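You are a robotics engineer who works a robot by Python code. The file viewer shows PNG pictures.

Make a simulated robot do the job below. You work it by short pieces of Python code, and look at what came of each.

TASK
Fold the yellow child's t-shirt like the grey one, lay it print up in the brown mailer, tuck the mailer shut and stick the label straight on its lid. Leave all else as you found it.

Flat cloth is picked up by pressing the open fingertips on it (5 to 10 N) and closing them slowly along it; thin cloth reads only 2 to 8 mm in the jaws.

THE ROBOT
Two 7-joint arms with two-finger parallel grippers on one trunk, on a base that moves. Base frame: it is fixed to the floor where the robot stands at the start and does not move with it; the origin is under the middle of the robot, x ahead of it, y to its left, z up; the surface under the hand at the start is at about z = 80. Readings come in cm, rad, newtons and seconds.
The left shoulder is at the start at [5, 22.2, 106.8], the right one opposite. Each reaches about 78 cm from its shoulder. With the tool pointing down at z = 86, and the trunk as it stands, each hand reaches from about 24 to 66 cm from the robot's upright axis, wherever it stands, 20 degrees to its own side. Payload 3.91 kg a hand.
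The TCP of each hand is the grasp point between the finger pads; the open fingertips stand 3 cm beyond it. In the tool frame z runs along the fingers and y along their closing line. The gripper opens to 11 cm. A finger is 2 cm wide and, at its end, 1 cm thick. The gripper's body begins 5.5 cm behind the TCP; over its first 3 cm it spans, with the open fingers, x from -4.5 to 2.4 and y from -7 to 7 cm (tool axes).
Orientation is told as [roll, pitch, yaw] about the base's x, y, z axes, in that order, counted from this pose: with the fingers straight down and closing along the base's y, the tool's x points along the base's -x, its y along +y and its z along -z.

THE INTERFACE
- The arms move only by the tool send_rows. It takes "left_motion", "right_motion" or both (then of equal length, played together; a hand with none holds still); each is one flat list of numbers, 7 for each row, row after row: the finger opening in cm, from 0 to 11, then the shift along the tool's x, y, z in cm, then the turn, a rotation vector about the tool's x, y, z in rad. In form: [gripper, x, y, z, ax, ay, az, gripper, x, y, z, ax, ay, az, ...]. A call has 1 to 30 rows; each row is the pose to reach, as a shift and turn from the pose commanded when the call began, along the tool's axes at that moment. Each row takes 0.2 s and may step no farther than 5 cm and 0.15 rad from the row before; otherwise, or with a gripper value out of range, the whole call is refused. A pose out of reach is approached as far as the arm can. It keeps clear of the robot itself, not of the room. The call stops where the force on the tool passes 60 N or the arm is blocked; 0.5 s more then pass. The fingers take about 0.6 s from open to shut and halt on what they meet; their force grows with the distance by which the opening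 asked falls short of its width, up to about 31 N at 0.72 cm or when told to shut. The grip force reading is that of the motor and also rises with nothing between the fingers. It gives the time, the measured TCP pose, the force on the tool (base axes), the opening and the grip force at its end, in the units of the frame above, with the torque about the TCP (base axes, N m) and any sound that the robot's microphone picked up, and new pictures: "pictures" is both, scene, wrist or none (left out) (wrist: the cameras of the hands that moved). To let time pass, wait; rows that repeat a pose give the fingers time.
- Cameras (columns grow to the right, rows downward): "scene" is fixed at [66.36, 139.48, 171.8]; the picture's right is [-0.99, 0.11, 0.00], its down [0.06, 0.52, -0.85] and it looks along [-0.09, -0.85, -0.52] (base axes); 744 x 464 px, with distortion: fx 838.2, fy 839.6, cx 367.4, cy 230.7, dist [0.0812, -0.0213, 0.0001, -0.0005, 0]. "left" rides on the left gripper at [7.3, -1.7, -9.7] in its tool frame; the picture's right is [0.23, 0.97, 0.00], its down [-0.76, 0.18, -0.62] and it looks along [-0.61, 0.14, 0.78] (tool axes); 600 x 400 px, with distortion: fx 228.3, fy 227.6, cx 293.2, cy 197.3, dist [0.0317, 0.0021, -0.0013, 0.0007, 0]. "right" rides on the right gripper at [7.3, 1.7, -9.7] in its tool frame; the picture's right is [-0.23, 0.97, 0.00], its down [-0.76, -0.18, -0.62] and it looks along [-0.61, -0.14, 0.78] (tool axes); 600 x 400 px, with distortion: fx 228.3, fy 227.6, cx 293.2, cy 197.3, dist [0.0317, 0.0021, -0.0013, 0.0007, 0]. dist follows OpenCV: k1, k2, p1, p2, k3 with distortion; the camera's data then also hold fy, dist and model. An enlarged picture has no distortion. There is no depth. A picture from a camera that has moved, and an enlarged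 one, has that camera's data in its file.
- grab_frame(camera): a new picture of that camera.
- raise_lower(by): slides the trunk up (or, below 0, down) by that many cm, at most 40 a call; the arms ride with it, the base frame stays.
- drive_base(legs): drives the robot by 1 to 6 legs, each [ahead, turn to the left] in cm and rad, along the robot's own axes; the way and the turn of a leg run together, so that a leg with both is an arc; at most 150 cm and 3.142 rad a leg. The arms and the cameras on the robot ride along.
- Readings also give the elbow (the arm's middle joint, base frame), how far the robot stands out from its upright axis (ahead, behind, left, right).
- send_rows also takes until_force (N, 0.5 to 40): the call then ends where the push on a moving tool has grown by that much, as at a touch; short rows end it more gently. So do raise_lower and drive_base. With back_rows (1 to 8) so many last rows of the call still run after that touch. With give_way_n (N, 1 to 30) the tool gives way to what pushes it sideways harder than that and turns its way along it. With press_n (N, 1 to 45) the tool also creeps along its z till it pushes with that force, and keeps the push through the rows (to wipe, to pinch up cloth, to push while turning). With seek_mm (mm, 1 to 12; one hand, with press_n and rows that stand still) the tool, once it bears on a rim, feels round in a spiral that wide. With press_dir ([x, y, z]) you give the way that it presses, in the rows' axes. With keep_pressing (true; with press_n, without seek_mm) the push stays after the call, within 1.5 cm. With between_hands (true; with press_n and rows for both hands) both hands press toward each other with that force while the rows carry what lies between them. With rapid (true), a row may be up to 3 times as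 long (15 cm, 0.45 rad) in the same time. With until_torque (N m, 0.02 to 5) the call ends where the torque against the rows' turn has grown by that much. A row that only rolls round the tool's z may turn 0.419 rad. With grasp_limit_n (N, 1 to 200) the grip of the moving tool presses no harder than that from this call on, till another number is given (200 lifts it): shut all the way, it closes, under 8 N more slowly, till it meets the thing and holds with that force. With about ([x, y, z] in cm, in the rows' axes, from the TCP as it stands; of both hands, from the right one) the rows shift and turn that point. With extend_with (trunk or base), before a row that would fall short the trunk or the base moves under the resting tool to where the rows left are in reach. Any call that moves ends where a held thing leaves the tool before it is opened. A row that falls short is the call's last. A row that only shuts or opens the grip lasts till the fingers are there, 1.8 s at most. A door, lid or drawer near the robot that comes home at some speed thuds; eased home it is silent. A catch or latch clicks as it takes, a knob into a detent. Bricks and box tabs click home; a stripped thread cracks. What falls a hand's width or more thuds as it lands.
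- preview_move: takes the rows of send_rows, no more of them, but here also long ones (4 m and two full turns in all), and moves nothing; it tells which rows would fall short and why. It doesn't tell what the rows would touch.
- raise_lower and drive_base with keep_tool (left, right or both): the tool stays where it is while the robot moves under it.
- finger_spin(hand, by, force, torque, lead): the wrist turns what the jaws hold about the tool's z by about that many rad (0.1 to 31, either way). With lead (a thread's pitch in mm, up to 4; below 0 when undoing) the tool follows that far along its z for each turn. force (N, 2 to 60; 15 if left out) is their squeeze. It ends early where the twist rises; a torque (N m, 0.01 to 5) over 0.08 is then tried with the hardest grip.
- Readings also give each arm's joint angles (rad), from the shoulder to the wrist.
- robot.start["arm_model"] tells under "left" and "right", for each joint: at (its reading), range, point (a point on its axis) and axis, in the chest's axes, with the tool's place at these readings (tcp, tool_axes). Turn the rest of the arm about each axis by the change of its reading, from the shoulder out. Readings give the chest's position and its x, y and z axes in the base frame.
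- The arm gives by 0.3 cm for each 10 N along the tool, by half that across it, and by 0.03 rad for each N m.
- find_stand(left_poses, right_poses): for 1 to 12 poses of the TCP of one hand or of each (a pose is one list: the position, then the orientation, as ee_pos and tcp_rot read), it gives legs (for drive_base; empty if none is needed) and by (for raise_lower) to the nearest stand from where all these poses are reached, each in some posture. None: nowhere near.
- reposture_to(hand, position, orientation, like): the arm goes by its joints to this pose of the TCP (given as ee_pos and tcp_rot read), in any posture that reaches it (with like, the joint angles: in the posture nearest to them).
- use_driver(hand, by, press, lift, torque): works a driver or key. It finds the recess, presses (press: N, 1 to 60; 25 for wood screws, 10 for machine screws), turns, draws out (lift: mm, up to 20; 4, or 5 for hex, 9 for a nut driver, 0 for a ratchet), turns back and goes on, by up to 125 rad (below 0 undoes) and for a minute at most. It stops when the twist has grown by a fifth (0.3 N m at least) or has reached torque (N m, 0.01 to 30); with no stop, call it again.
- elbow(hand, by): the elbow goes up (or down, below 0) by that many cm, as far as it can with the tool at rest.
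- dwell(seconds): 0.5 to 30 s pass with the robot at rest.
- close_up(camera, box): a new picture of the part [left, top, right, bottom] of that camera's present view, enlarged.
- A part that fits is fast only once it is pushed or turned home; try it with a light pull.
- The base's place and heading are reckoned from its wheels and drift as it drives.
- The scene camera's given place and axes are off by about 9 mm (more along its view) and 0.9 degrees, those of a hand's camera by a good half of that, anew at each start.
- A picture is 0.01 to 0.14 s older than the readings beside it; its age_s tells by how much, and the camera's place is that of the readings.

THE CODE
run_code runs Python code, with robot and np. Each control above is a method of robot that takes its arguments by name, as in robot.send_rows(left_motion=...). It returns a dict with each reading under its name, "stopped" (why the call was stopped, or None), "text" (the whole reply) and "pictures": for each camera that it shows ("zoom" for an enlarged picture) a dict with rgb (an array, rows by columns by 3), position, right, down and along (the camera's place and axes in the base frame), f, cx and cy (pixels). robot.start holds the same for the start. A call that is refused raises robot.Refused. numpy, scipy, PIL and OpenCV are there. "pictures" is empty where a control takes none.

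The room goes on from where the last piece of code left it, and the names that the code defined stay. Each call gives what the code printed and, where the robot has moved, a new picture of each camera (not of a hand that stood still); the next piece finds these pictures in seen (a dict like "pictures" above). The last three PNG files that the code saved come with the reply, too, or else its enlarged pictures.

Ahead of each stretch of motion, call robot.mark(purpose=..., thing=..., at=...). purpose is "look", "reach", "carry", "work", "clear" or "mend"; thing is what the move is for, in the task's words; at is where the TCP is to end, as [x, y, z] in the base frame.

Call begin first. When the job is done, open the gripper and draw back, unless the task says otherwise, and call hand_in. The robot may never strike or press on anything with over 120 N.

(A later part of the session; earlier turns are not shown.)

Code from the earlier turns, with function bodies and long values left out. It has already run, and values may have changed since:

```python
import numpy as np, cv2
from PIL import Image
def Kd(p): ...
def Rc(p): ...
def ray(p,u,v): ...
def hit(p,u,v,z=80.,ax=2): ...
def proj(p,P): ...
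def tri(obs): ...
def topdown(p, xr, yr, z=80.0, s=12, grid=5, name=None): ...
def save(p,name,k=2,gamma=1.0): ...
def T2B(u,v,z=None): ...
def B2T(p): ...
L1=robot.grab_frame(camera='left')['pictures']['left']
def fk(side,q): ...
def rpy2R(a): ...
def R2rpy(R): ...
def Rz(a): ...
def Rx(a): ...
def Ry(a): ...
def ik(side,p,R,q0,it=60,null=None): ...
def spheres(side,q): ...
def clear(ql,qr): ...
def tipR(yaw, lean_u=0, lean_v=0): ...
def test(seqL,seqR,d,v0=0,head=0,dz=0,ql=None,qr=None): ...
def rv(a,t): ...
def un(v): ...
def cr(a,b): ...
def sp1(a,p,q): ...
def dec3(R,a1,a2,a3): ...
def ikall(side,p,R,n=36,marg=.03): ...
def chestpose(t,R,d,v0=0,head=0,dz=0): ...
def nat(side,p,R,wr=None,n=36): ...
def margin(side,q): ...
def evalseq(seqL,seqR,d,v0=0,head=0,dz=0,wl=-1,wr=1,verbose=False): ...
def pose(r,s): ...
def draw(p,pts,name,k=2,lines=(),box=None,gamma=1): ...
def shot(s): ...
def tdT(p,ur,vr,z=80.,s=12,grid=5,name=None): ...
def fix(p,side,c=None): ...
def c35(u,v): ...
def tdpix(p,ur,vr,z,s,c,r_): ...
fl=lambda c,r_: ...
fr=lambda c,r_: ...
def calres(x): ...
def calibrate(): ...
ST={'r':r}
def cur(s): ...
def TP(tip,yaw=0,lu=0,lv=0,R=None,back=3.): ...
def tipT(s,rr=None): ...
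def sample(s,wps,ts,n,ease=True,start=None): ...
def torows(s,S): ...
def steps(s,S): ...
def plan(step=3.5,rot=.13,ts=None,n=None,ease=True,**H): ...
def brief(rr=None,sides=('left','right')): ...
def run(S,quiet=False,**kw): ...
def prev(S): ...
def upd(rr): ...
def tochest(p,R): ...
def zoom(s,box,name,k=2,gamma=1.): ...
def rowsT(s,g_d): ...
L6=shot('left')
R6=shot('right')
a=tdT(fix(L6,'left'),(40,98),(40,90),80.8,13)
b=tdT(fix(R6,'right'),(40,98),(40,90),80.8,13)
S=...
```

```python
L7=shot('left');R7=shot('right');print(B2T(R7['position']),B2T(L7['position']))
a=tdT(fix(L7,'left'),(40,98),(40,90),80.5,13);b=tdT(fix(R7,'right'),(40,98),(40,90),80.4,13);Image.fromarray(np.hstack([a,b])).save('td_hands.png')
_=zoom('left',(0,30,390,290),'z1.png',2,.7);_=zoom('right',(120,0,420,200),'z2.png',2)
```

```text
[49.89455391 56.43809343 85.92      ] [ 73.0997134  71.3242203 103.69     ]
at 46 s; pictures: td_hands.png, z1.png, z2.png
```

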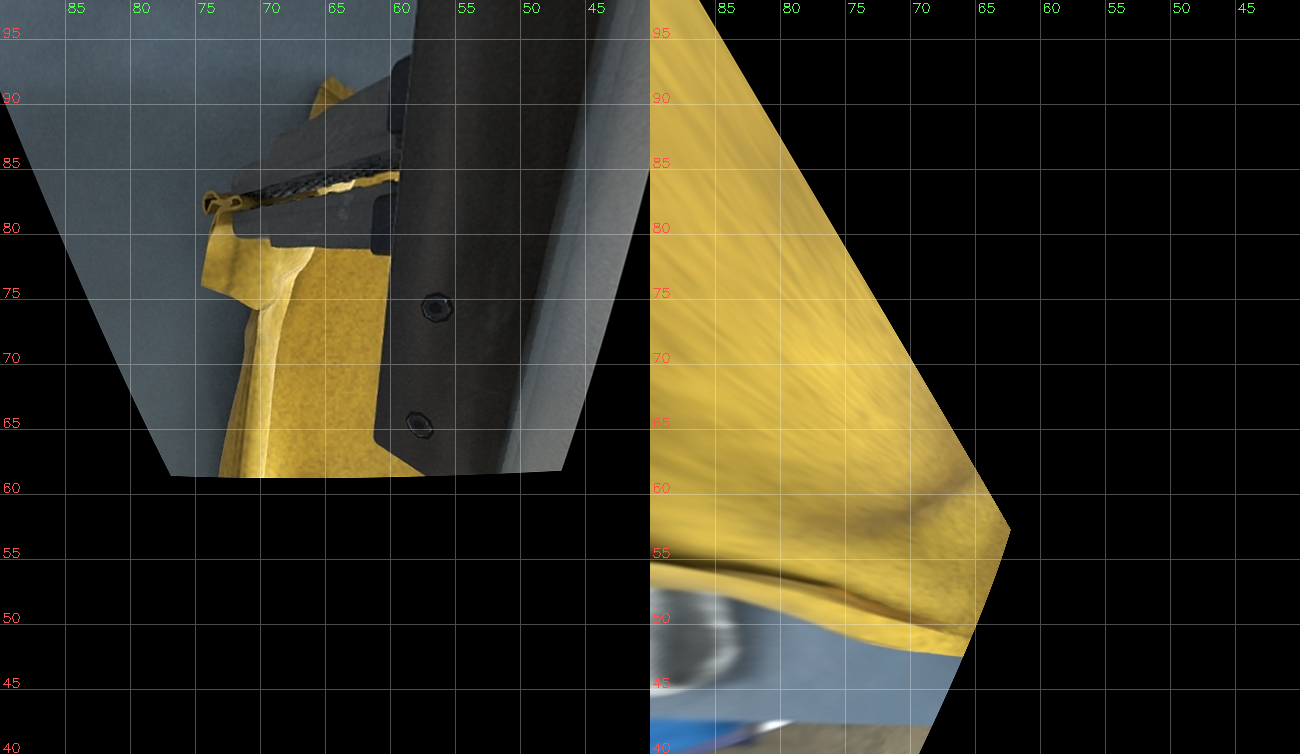

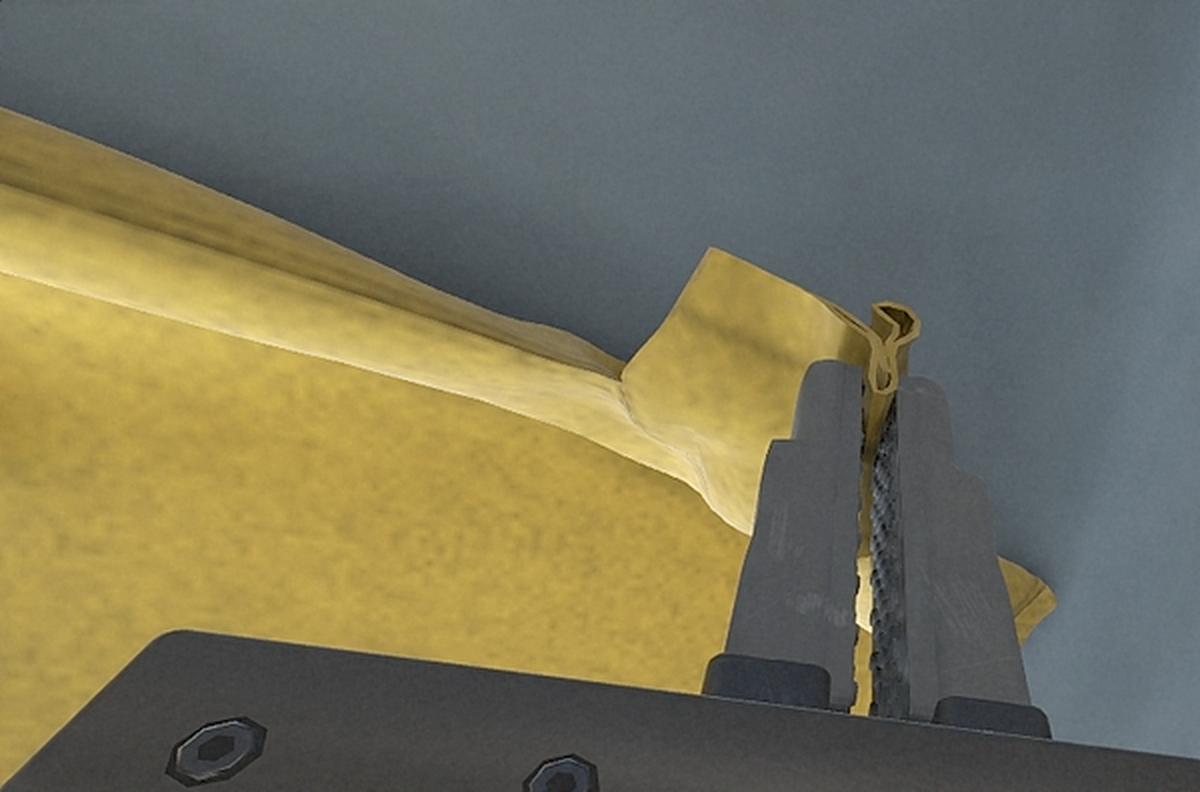

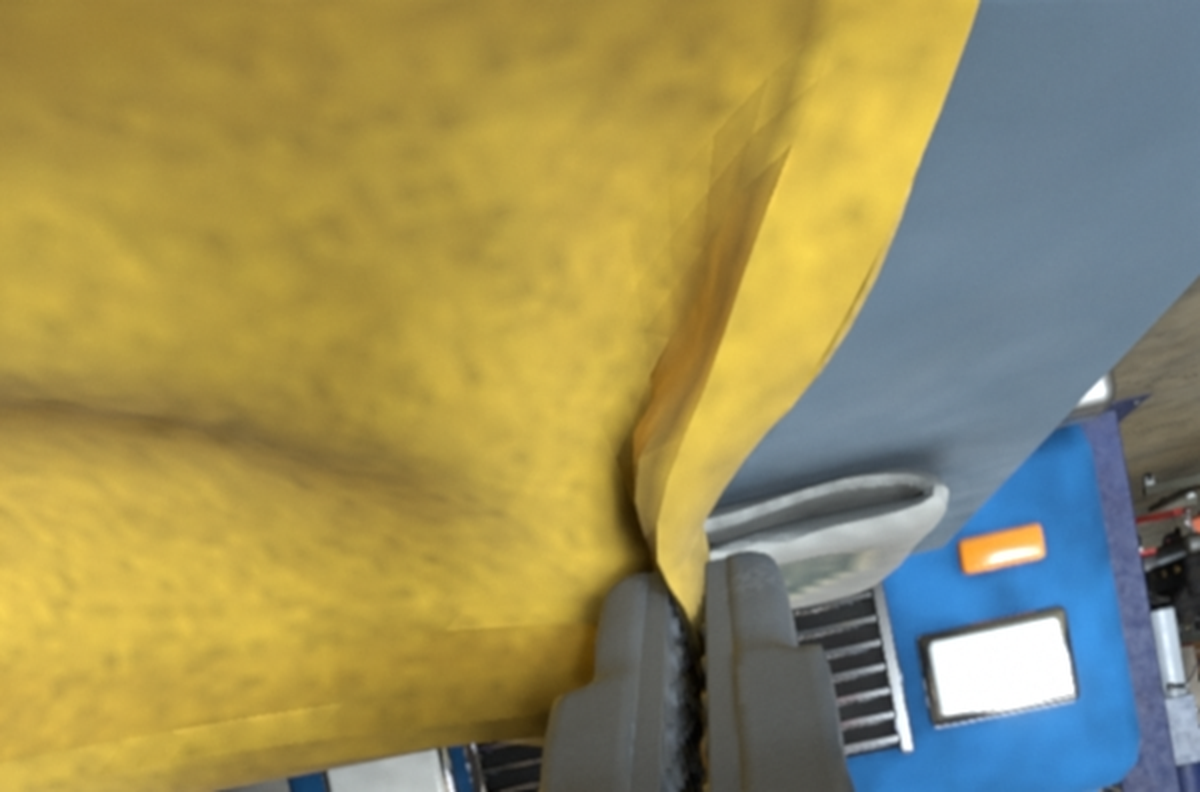

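```python
robot.mark(purpose='work',thing="yellow t-shirt: fold the left side in",at=list(TP((78.3,60.8,82.4),-95,-22,-38)[0]))
S=plan(left=[(TP((78.3,64.2,87.3),-92,-19,-34),0),(TP((78.3,60.8,82.4),-95,-22,-38),0)],
       right=[(TP((51.4,68.8,84.7),90,0,-58),0),(TP((51.2,67.2,84.),90,0,-58),0)],step=1.6,rot=.08)
print(len(S['left']));rr=run(S)
L7=shot('left');R7=shot('right');print(B2T(R7['position']),B2T(L7['position']))
a=tdT(fix(L7,'left'),(40,98),(40,90),80.8,13);b=tdT(fix(R7,'right'),(40,98),(40,90),80.4,13);Image.fromarray(np.hstack([a,b])).save('td_hands.png')
_=zoom('right',(120,20,420,220),'z2.png',2)
```

```text
11
t 48.6 stopped: None chest z 112.79
  left tip [78.22 60.79 82.47] rpy [ 23.7  36.9 -79.2] F [2.3, -0.5, 0.1] open 0.45 grip 5.0 q [ 1.44 -0.32 -2.04  0.71  1.21 -1.65 -0.42]
  right tip [51.15 67.2  84.07] rpy [ -0.1 -57.8  90.2] F [0.6, 0.1, 1.0] open 0.35 grip 31.2 q [ 1.26  0.58 -1.92  2.16 -2.44  0.32 -2.74]
  >> left joints allow a turn about the tool's z of: [2.618, -3.491] | right joints allow a turn about the tool's z of: [6.283, -0.698]
[49.41019829 52.5858993  84.72      ] [71.95794655 58.75595994 95.63      ]
at 49 s; pictures: scene, right, left, td_hands.png, z2.png
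```

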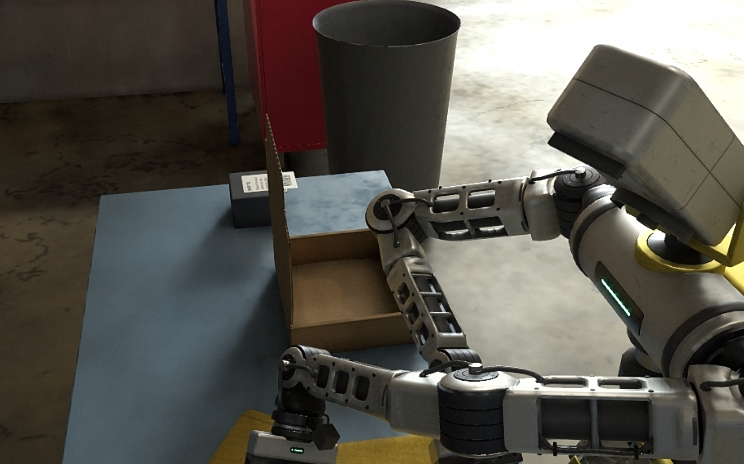

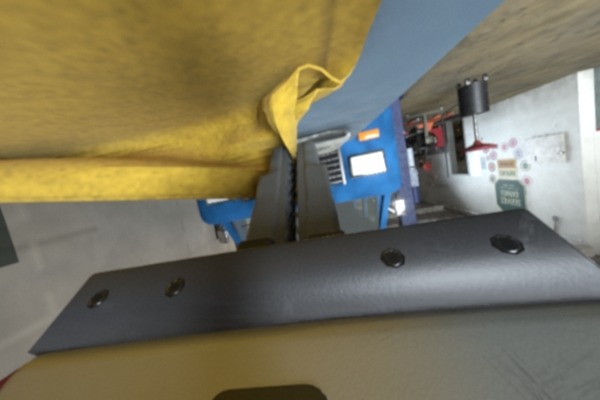

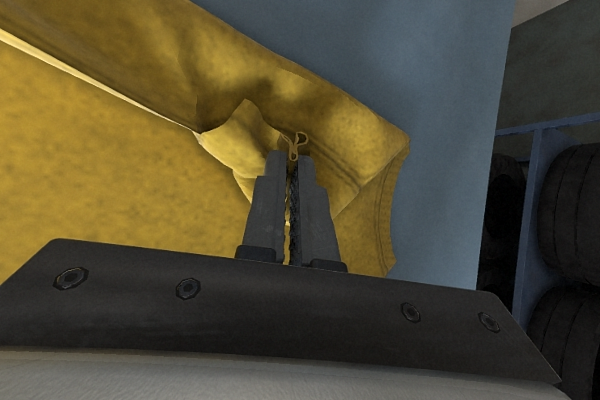

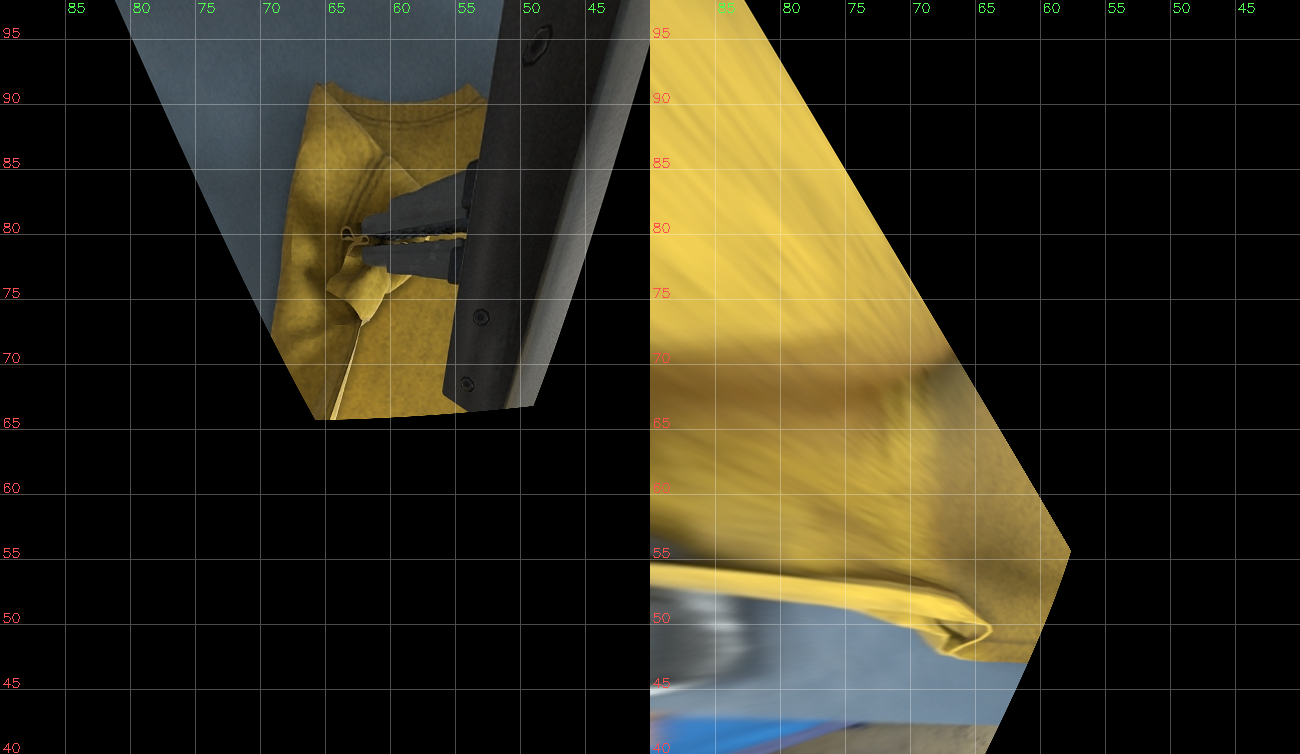

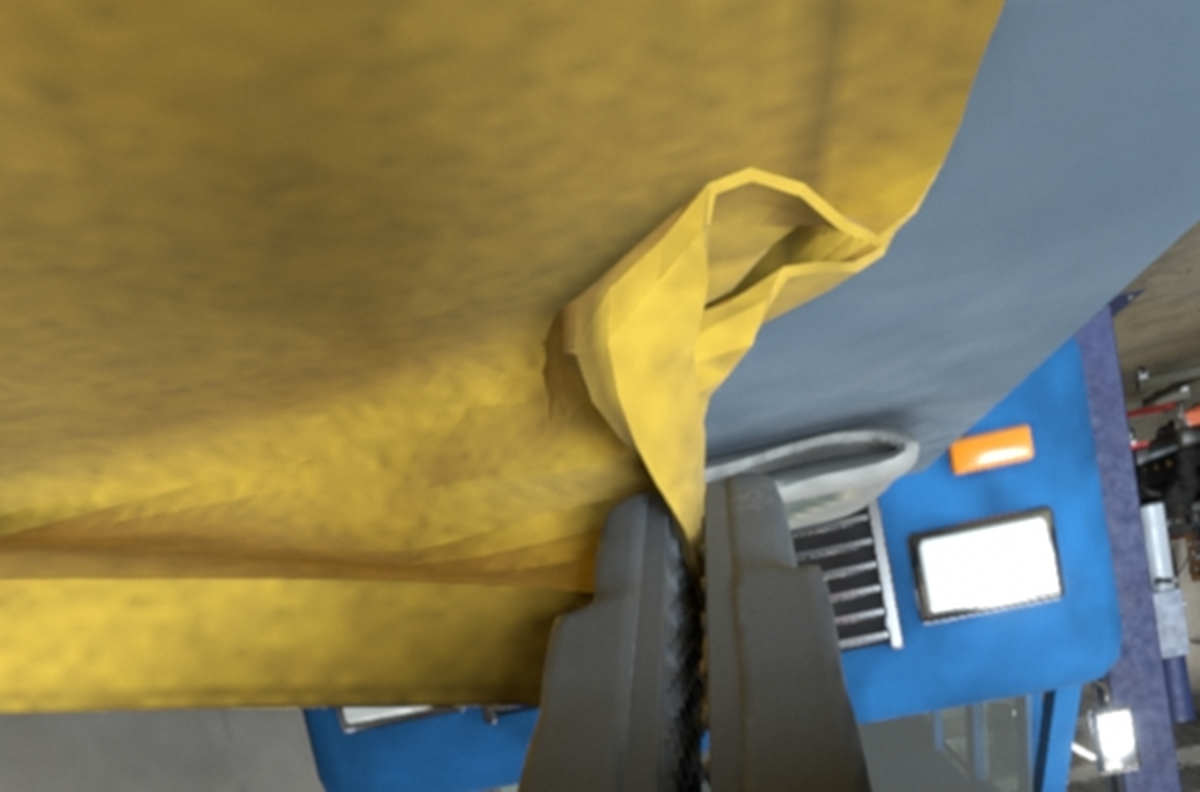

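```python
robot.mark(purpose='clear',thing="yellow t-shirt, left flap",at=list(TP((72,60,97),-85,-10,-12)[0]))
S=plan(left=[(TP((78.8,60.8,82.4),-95,-22,-38),2.5),(TP((77.5,58.5,86),-95,-22,-36),3.5),(TP((72,60,97),-85,-10,-12),4.5)],
       right=[(TP((51.2,66.6,84.),90,0,-58),2.5),(TP((51.2,61.5,86.),90,0,-54),3.5),(TP((51.5,52,94),90,0,-28),4.5)],ts=[.28,.55,1],step=3,rot=.1)
print(len(S['left']));prev(S);rr=run(S)
def both(ur=(40,98),vr=(30,85),z=80.8,s=12):
    global Lc,Rcam
    Lc=shot('left');Rcam=shot('right')
    a=tdT(fix(Lc,'left'),ur,vr,z,s);b=tdT(fix(Rcam,'right'),ur,vr,z,s);Image.fromarray(np.hstack([a,b])).save('td_hands.png')
both()
```

```text
13
13 rows: right hand would fall short: row 11, 12, 13 (row 11: joint 3, 7 at its end (1 is at the shoulder); short by 0.9 cm and 0.035 rad; another posture of the arm reaches the last pose; with extend_with the robot looks for a place from which the rows are in reach)
t 51.2 stopped: None chest z 112.93
  left tip [73.81 59.22 93.7 ] rpy [ 15.4  19.7 -83. ] F [1.1, -0.5, -1.3] open 4.26 grip 0.0 q [ 1.7  -0.01 -1.73  1.26  1.41 -1.73 -0.26]
  right tip [51.29 55.   90.76] rpy [ -0.4 -38.9  90. ] F [1.3, 1.2, 0.1] open 4.26 grip 0.1 q [ 2.28  0.55 -2.57  2.44 -1.66  0.1  -3.03]
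  >> right hand out of reach, approached as far as the arm can: row 11 (row 11: joint 3, 7 at its end (1 is at the shoulder); short by 0.9 cm and 0.035 rad) | left joints allow a turn about the tool's z of: [2.618, -3.316] | right joints allow a turn about the tool's z of: [6.109, 0.0]
at 51 s; pictures: scene, right, left, td_hands.png
```

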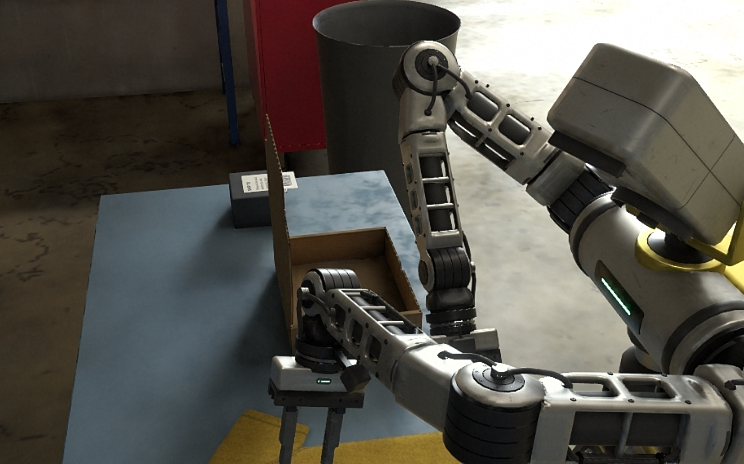

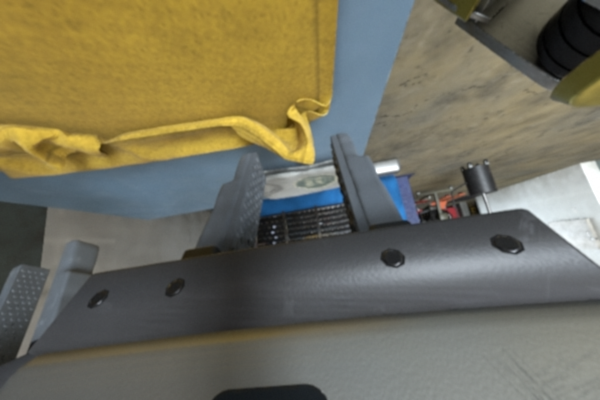

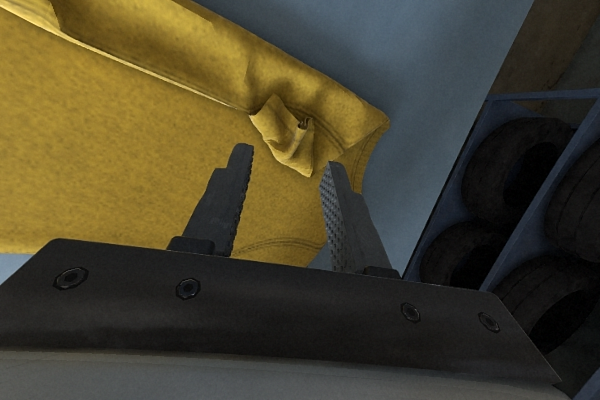

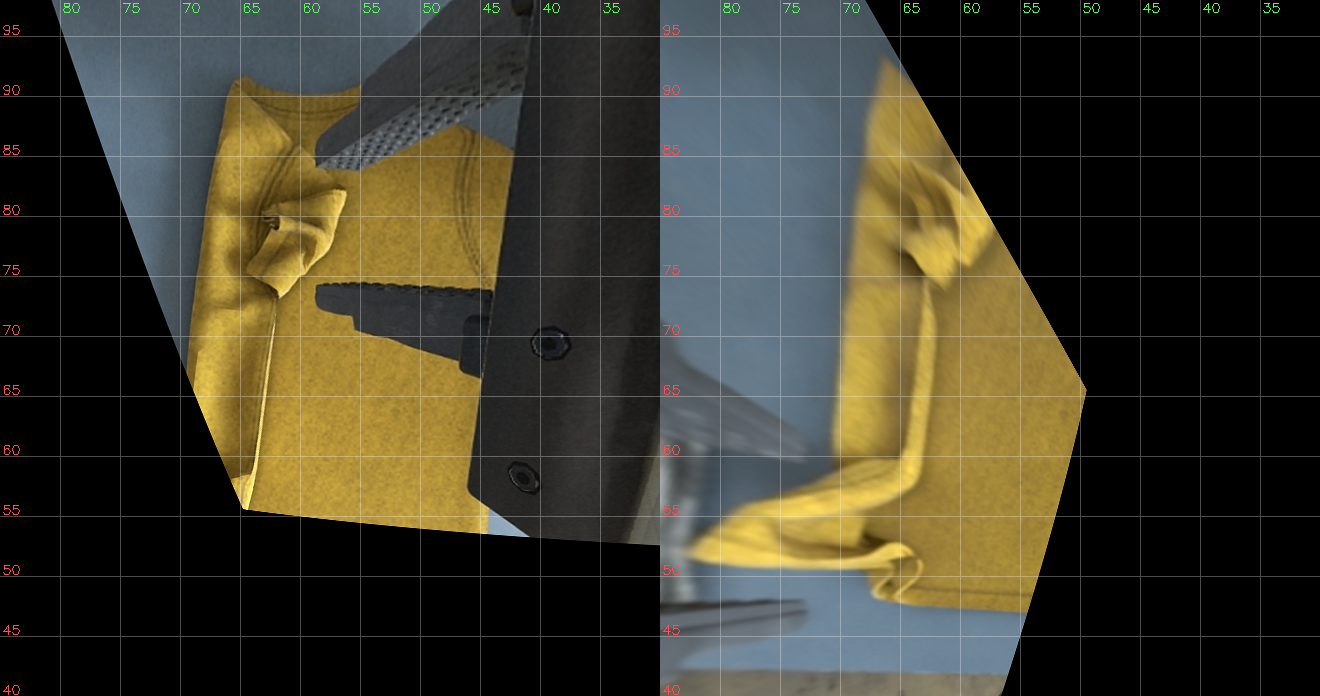

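```python
R8=Rcam;L8=Lc;r8=ST['r']
Z8=zoom('right',(170,60,380,200),'z2.png',2);_=zoom('left',(200,50,410,190),'z1.png',2,.7)
print(B2T(R8['position']),B2T(L8['position']),ST['r']['right_elbow'])
```

```text
[49.46487    41.38670241 96.13      ] [ 68.63090236  61.4122312  107.28      ] [47.2, 25.3, 128.4]
at 51 s; pictures: z2.png, z1.png
```

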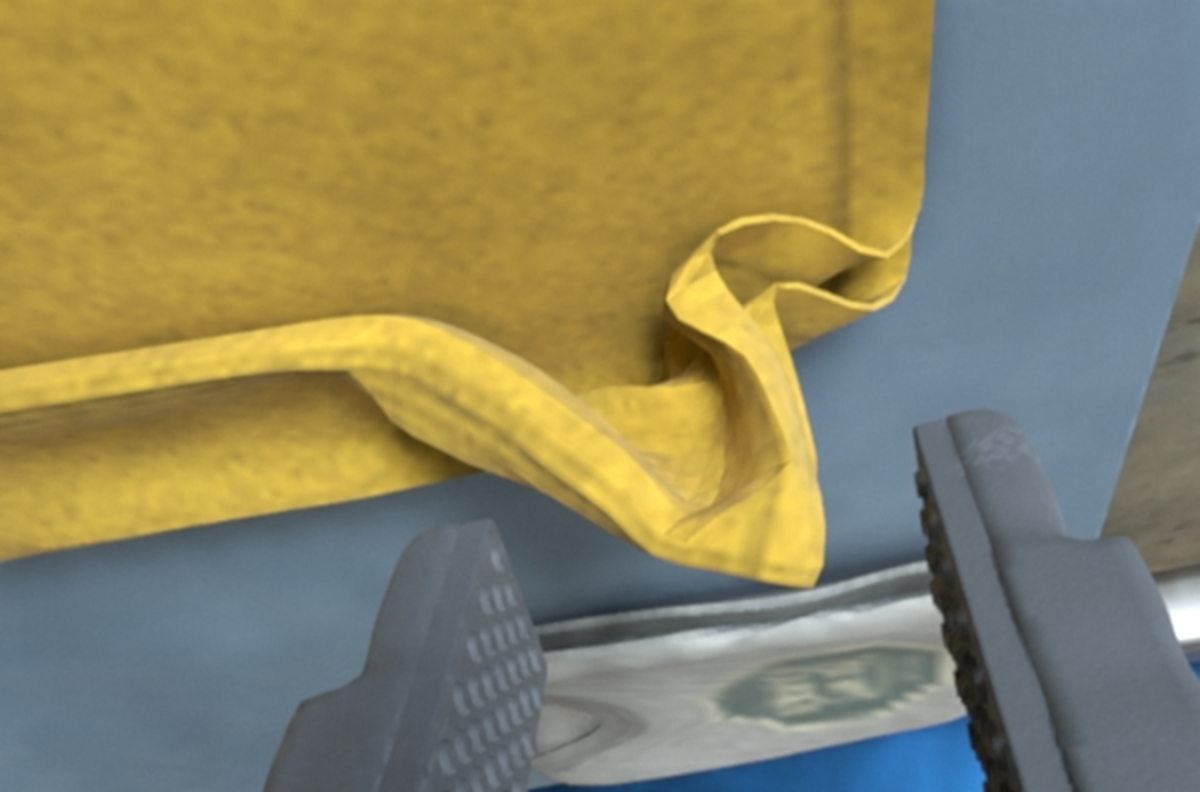

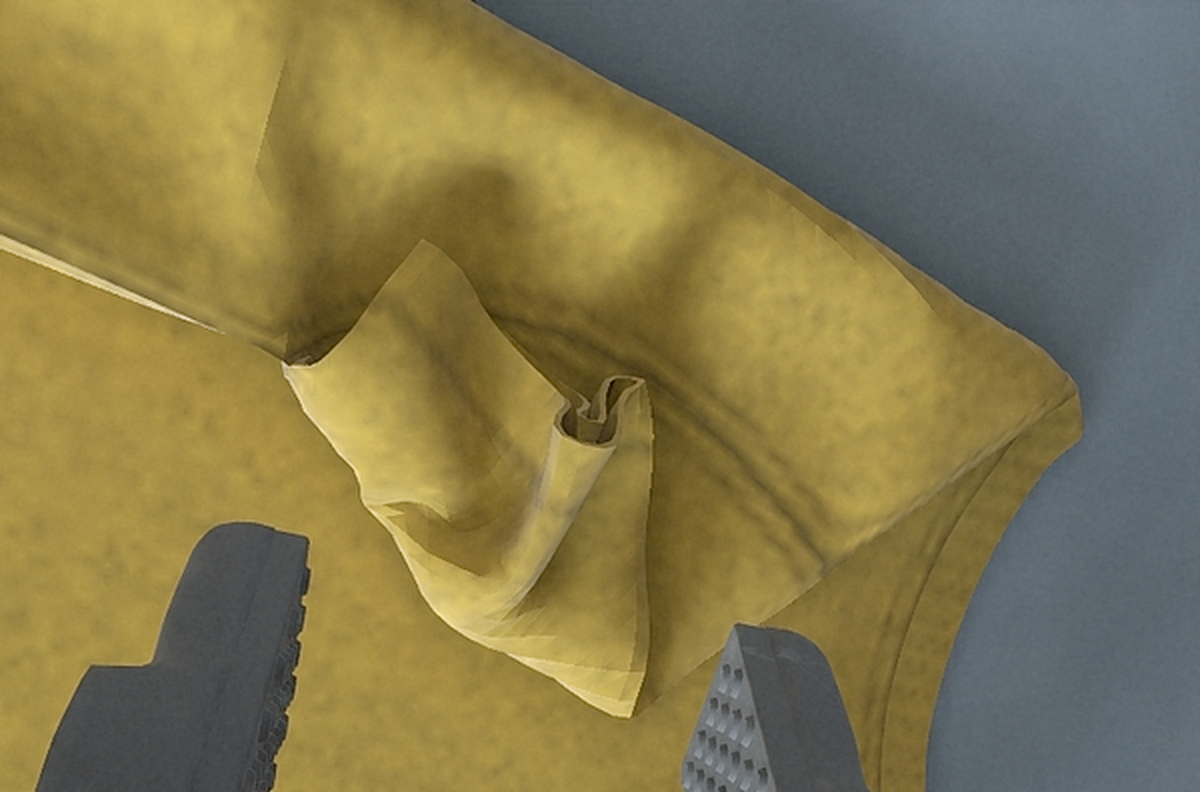

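```python
def go(S,quiet=False,**kw):
    n=len(next(iter(S.values())));idx=np.unique(np.linspace(0,n-1,min(n,30)).round().astype(int))
    g=robot.preview_move(**{s+'_motion':torows(s,[S[s][i] for i in idx]) for s in S})
    if 'every row is in reach' not in g['text']: print('NOT RUN:',n,g['text']);return None
    return run(S,quiet,**kw)
A=TP((76.5,62.5,89),-20,-15,0);B=TP((73,38,94),-25,0,0)
robot.mark(purpose='mend',thing="yellow t-shirt: doubled-back left cuff",at=list(A[0]))
S=plan(left=[(TP((74.5,63,93),-55,-15,-5),4),(A,4)],right=[(TP((60,47,94),45,0,-18),4.5),(B,4.5)],step=3.5,rot=.14)
print(len(S['left']));rr=go(S)
if rr: both()
```

```text
21
NOT RUN: 21 right hand would fall short: row 2, 3, 4, 5, 6 (row 2: joint 3, 7 at its end (1 is at the shoulder); short by 1.0 cm and 0.052 rad; another posture of the arm reaches the last pose; with extend_with the robot looks for a place from which the rows are in reach)
at 51 s; pictures: scene
```

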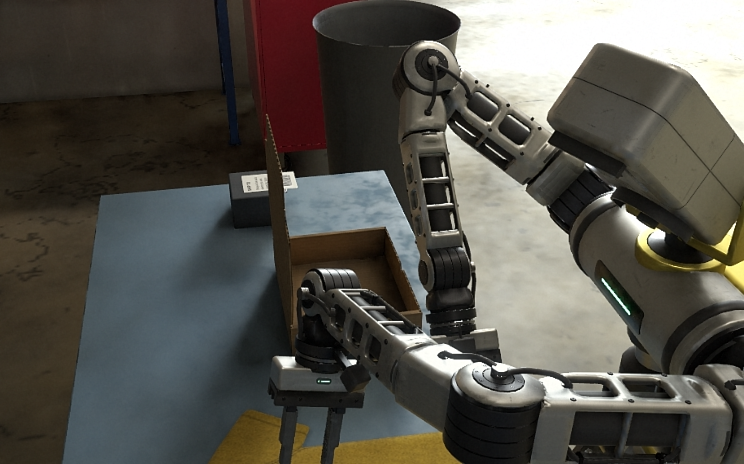

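```python
for w1 in [TP((54,55,92),65,0,-36),TP((56,54,92),60,5,-30),TP((54,56,91),55,8,-38),TP((55,52,92),50,0,-38)]:
    S=plan(left=[(TP((74,60.5,93.5),-72,-18,-12),4),(TP((75,63,92),-45,-15,-4),4),(A,4)],right=[(w1,4.5),(TP((63,46,94),20,0,-15),4.5),(B,4.5)],ts=[.27,.65,1],step=3.5,rot=.14)
    rr=go(S)
    if rr: both();break
```

```text
t 56.3 stopped: None chest z 112.83
  left tip [76.55 62.54 88.93] rpy [  5.3 -14.4 -20.6] F [1.4, -0.5, 0.4] open 3.97 grip 0.0 q [ 1.52  0.33 -1.6   1.48  1.29 -1.42  0.82]
  right tip [72.91 37.97 94.04] rpy [ -0.1   0.2 -25.3] F [-1.0, -0.2, 1.9] open 4.54 grip 0.0 q [ 2.05  0.6  -2.19  1.54 -1.15  1.28 -1.94]
  >> left joints allow a turn about the tool's z of: [3.84, -2.269] | right joints allow a turn about the tool's z of: [5.061, -1.047]
at 56 s; pictures: scene, right, left, td_hands.png
```

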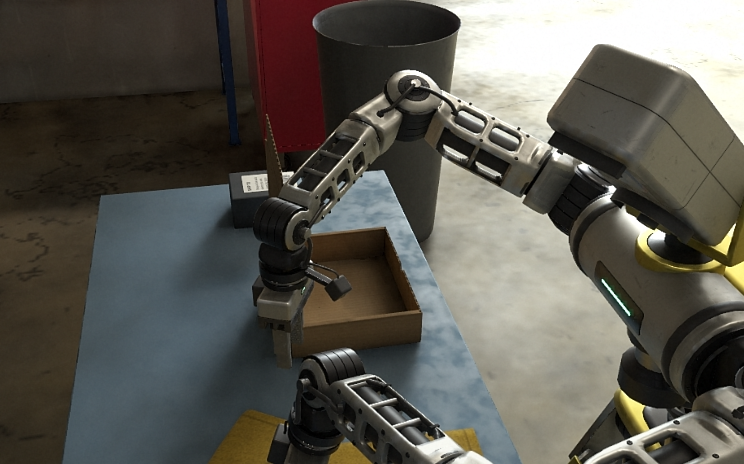

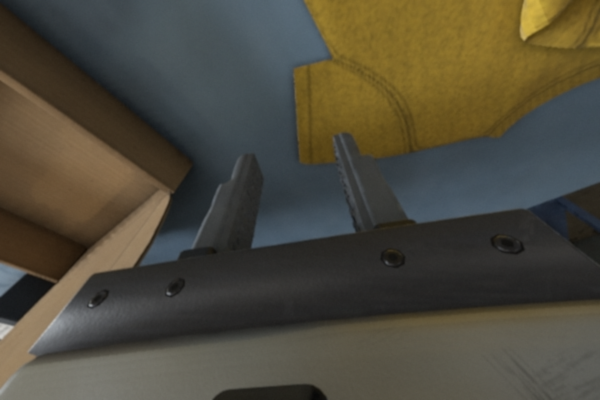

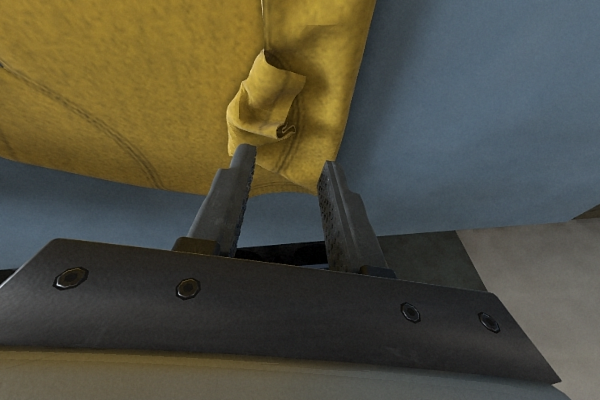

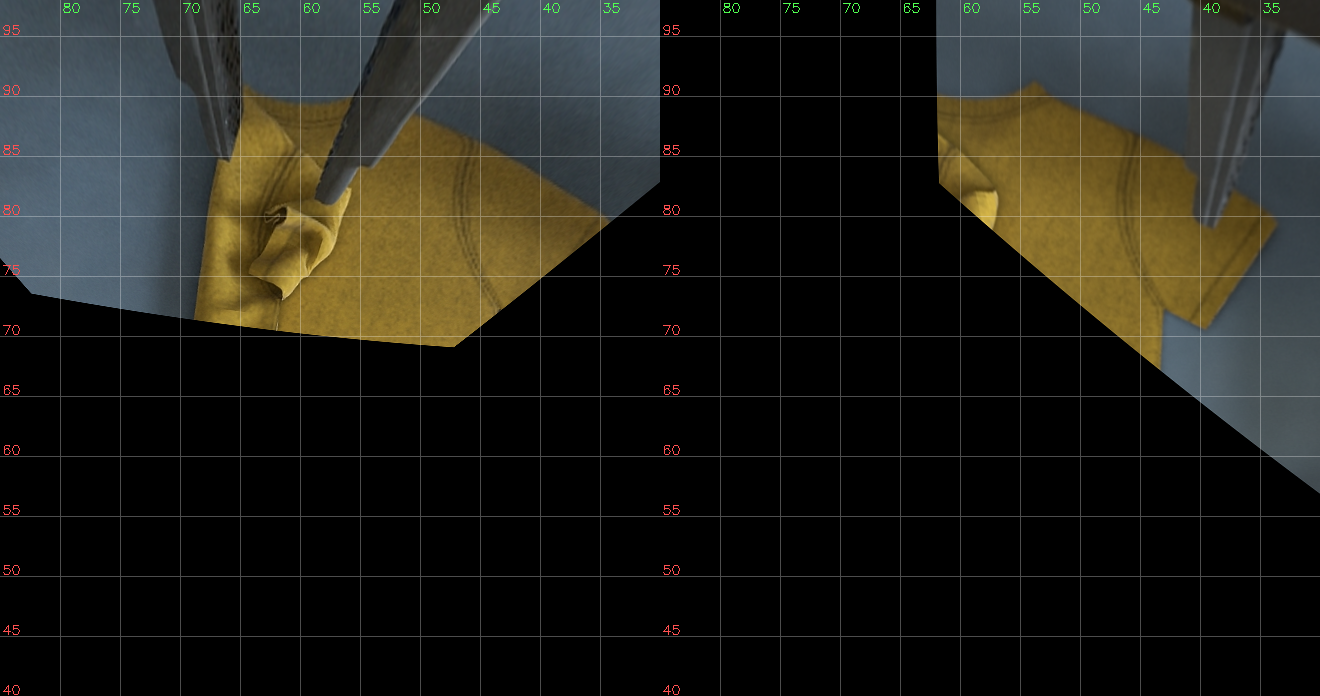

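```python
L9=Lc;R9=Rcam;r9=ST['r']
Z9=zoom('left',(190,30,370,150+0),'z1.png',2,.7)
for n,a,b in [('low corner',(200+422/1200*210,50+240/792*139),(306,77)),('ridge top',(200+580/1200*210,50+445/792*139),(280,139)),('tip',(200+642/1200*210,50+380/792*139),(296,128)),('hinge',(200+630/1200*210,50+715/792*139),(231,156)),('pit',(200+285/1200*210,50+365/792*139),(265,49))]:
    X,e=tri([(fix(L8,'left'),*a),(fix(L9,'left'),*b)]);print(n,B2T(X).round(1),np.round(e,2))
```

```text
low corner [75.3 64.5 80.9] [0.14 0.14]
ridge top [78.1 61.8 84.3] [0.04 0.04]
tip [80.9 63.2 79.5] [0.17 0.17]
hinge [81.6 56.4 81.8] [0.12 0.12]
pit [73.3 61.7 80.4] [0.16 0.16]
at 56 s; pictures: z1.png
```

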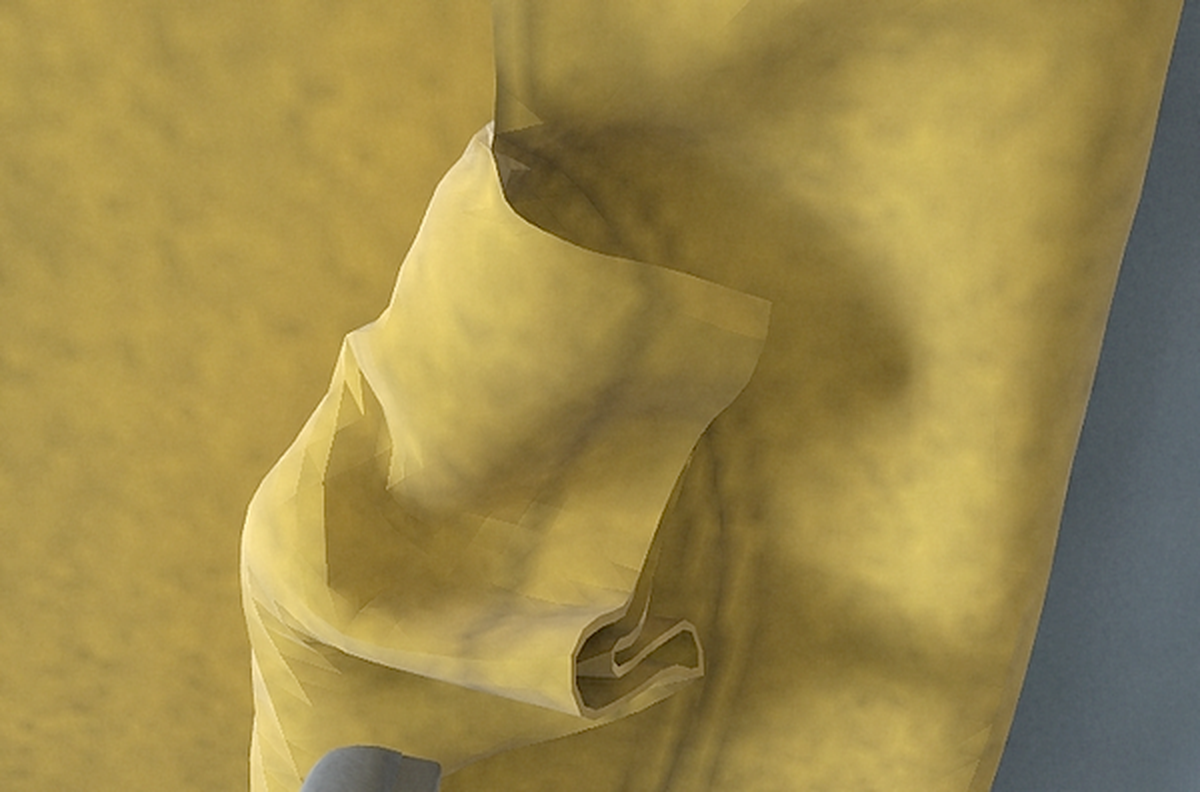

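```python
A=TP((78.0,60.6,81.25),-15,-10,0)
robot.mark(purpose='work',thing="yellow t-shirt: pat the left cuff flat",at=list(A[0]))
S=plan(left=[(TP((78.6,60.8,85),-16,-11,0),1.3),(A,1.3)],ts=[.5,1],step=1.5);rr=go(S)
B=TP((53.5,69,91),0,0,0)
robot.mark(purpose='mend',thing="yellow t-shirt: standing left hem corner",at=list(B[0]))
S=plan(left=[(TP((77,61,86),-14,-10,0),1.5),(TP((66,65,91),-8,-5,0),4),(B,6)],ts=[.25,.6,1],step=3.5);rr=go(S)
both()
```

```text
t 58.3 stopped: None chest z 112.92
  left tip [77.94 60.54 81.3 ] rpy [  2.6  -9.6 -15.6] F [2.2, -0.7, 1.6] open 1.25 grip 0.0 q [ 1.4   0.18 -1.63  1.18  1.29 -1.33  0.78]
  >> left joints allow a turn about the tool's z of: [3.665, -2.269]
t 61.9 stopped: None chest z 112.82
  left tip [53.45 68.95 91.  ] rpy [ 0.2 -0.1  0.4] F [1.9, -1.3, -1.0] open 5.95 grip 0.1 q [ 1.53  0.7  -1.53  2.3   1.56 -1.61  1.61]
  >> left joints allow a turn about the tool's z of: [4.538, -1.396]
at 62 s; pictures: scene, left, td_hands.png
```

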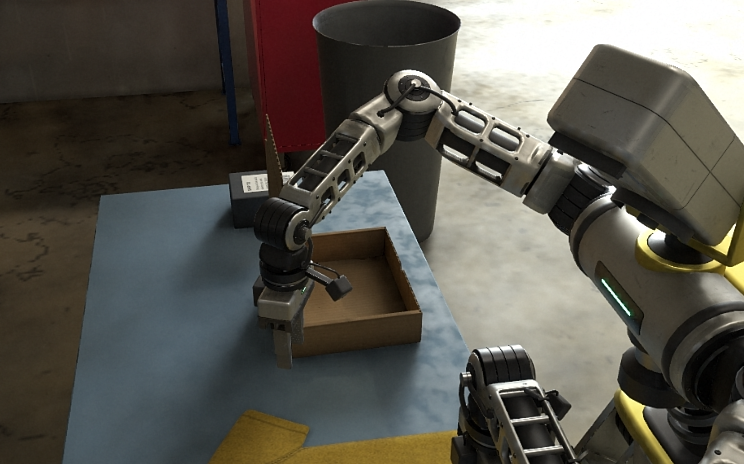

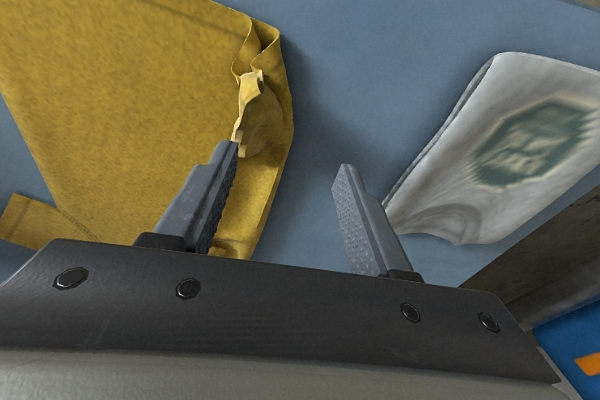

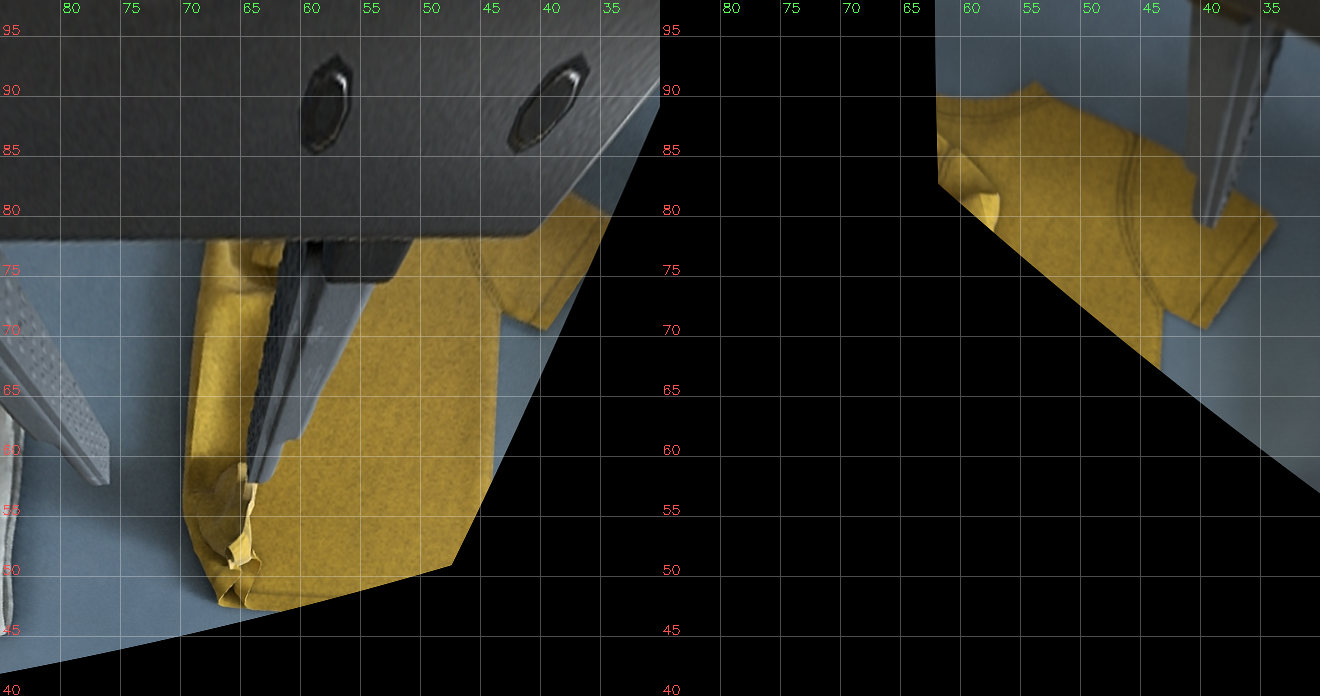

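```python
L10=Lc;r10=ST['r']
Z10=zoom('left',(160,10,370,160),'z1.png',2,.8)
```

```text
at 62 s; pictures: z1.png
```

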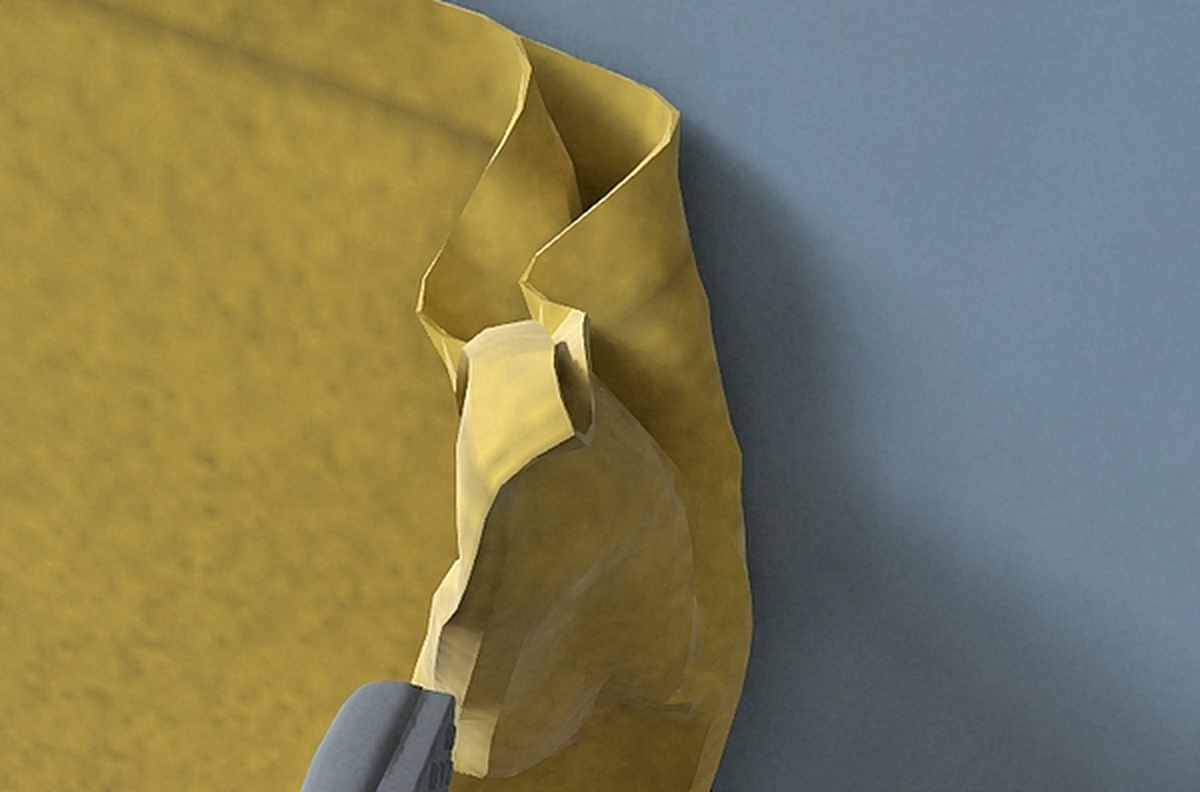

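```python
def zp(u,v,k=2): return ((u+.5)/k-.5,(v+.5)/k-.5)
for n,a,b in [('corner',(818,583),(583,440)),('edge mid',(650,550),(460,562)),('kink',(370,318),(455,765)),('hem inner',(770,215),(420,305)),('hem outer',(780,285),(523,280)),('hem fold',(900,295),(677,112))]:
    X,e=tri([(fix(Z8,'right'),*zp(*a)),(fix(Z10,'left'),*zp(*b))]);print(n,B2T(X).round(1),np.round(e,2))
for n,a,b in [('grey shoulder R',(260,180),(385,211)),('grey collar R',(281,194),(399,234)),('grey collar L',(339,205),(459,246)),('grey fold R',(285,28),(497,54)),('grey print',(347,106),(528,147))]:
    X,e=tri([(fix(L1,'left'),*a),(fix(L10,'left'),*b)]);print(n,B2T(X).round(1),np.round(e,2))
for n,a in [('L side',(400,158)),('L side2',(425,98)),('fold',(360,41)),('R side',(272,105))]: print(n,B2T(hit(fix(L1,'left'),*a,81.5)).round(1))
```

```text
corner [50.7 66.5 87. ] [0.02 0.02]
edge mid [53.4 65.  86.1] [0.37 0.37]
kink [59.2 64.5 80.3] [0.36 0.36]
hem inner [50.7 63.3 80.9] [0.36 0.36]
hem outer [50.4 64.9 81.2] [0.08 0.08]
hem fold [47.8 66.8 80.9] [0.21 0.21]
grey shoulder R [63.1 83.5 82. ] [0.6 0.6]
grey collar R [65.7 87.  82.2] [0.02 0.02]
grey collar L [66.3 96.7 82. ] [0.05 0.05]
grey fold R [45.3 84.  81.5] [0. 0.]
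grey print [51.2 92.6 82.1] [0.1 0.1]
L side [ 56.7 102.6  81.5]
L side2 [ 48.7 101.6  81.5]
fold [44.8 91.9 81.5]
R side [52.9 83.7 81.5]
at 62 s; pictures: none, as the robot has not moved
```

```python
A=TP((51.5,66,84.8),-10,0,0)
robot.mark(purpose='mend',thing="yellow t-shirt: lay the left hem corner in",at=list(A[0]))
S=plan(left=[(TP((51.6,66.1,88.5),-8),4.5),(A,4.2)],ts=[.55,1],step=1.8);S['left']+=[(A[0],A[1],0.)]*2
rr=go(S)
_=zoom('left',(160,60,400,220),'z1.png',2,.8)
```

```text
t 64.1 stopped: None chest z 112.82
  left tip [51.51 65.91 84.77] rpy [ 0.   0.3 -9.9] F [1.8, -0.1, 0.4] open 0.26 grip 30.8 q [ 1.4   0.57 -1.66  2.29  1.35 -1.53  1.55]
  >> left joints allow a turn about the tool's z of: [4.538, -1.571]
at 64 s; pictures: scene, left, z1.png
```

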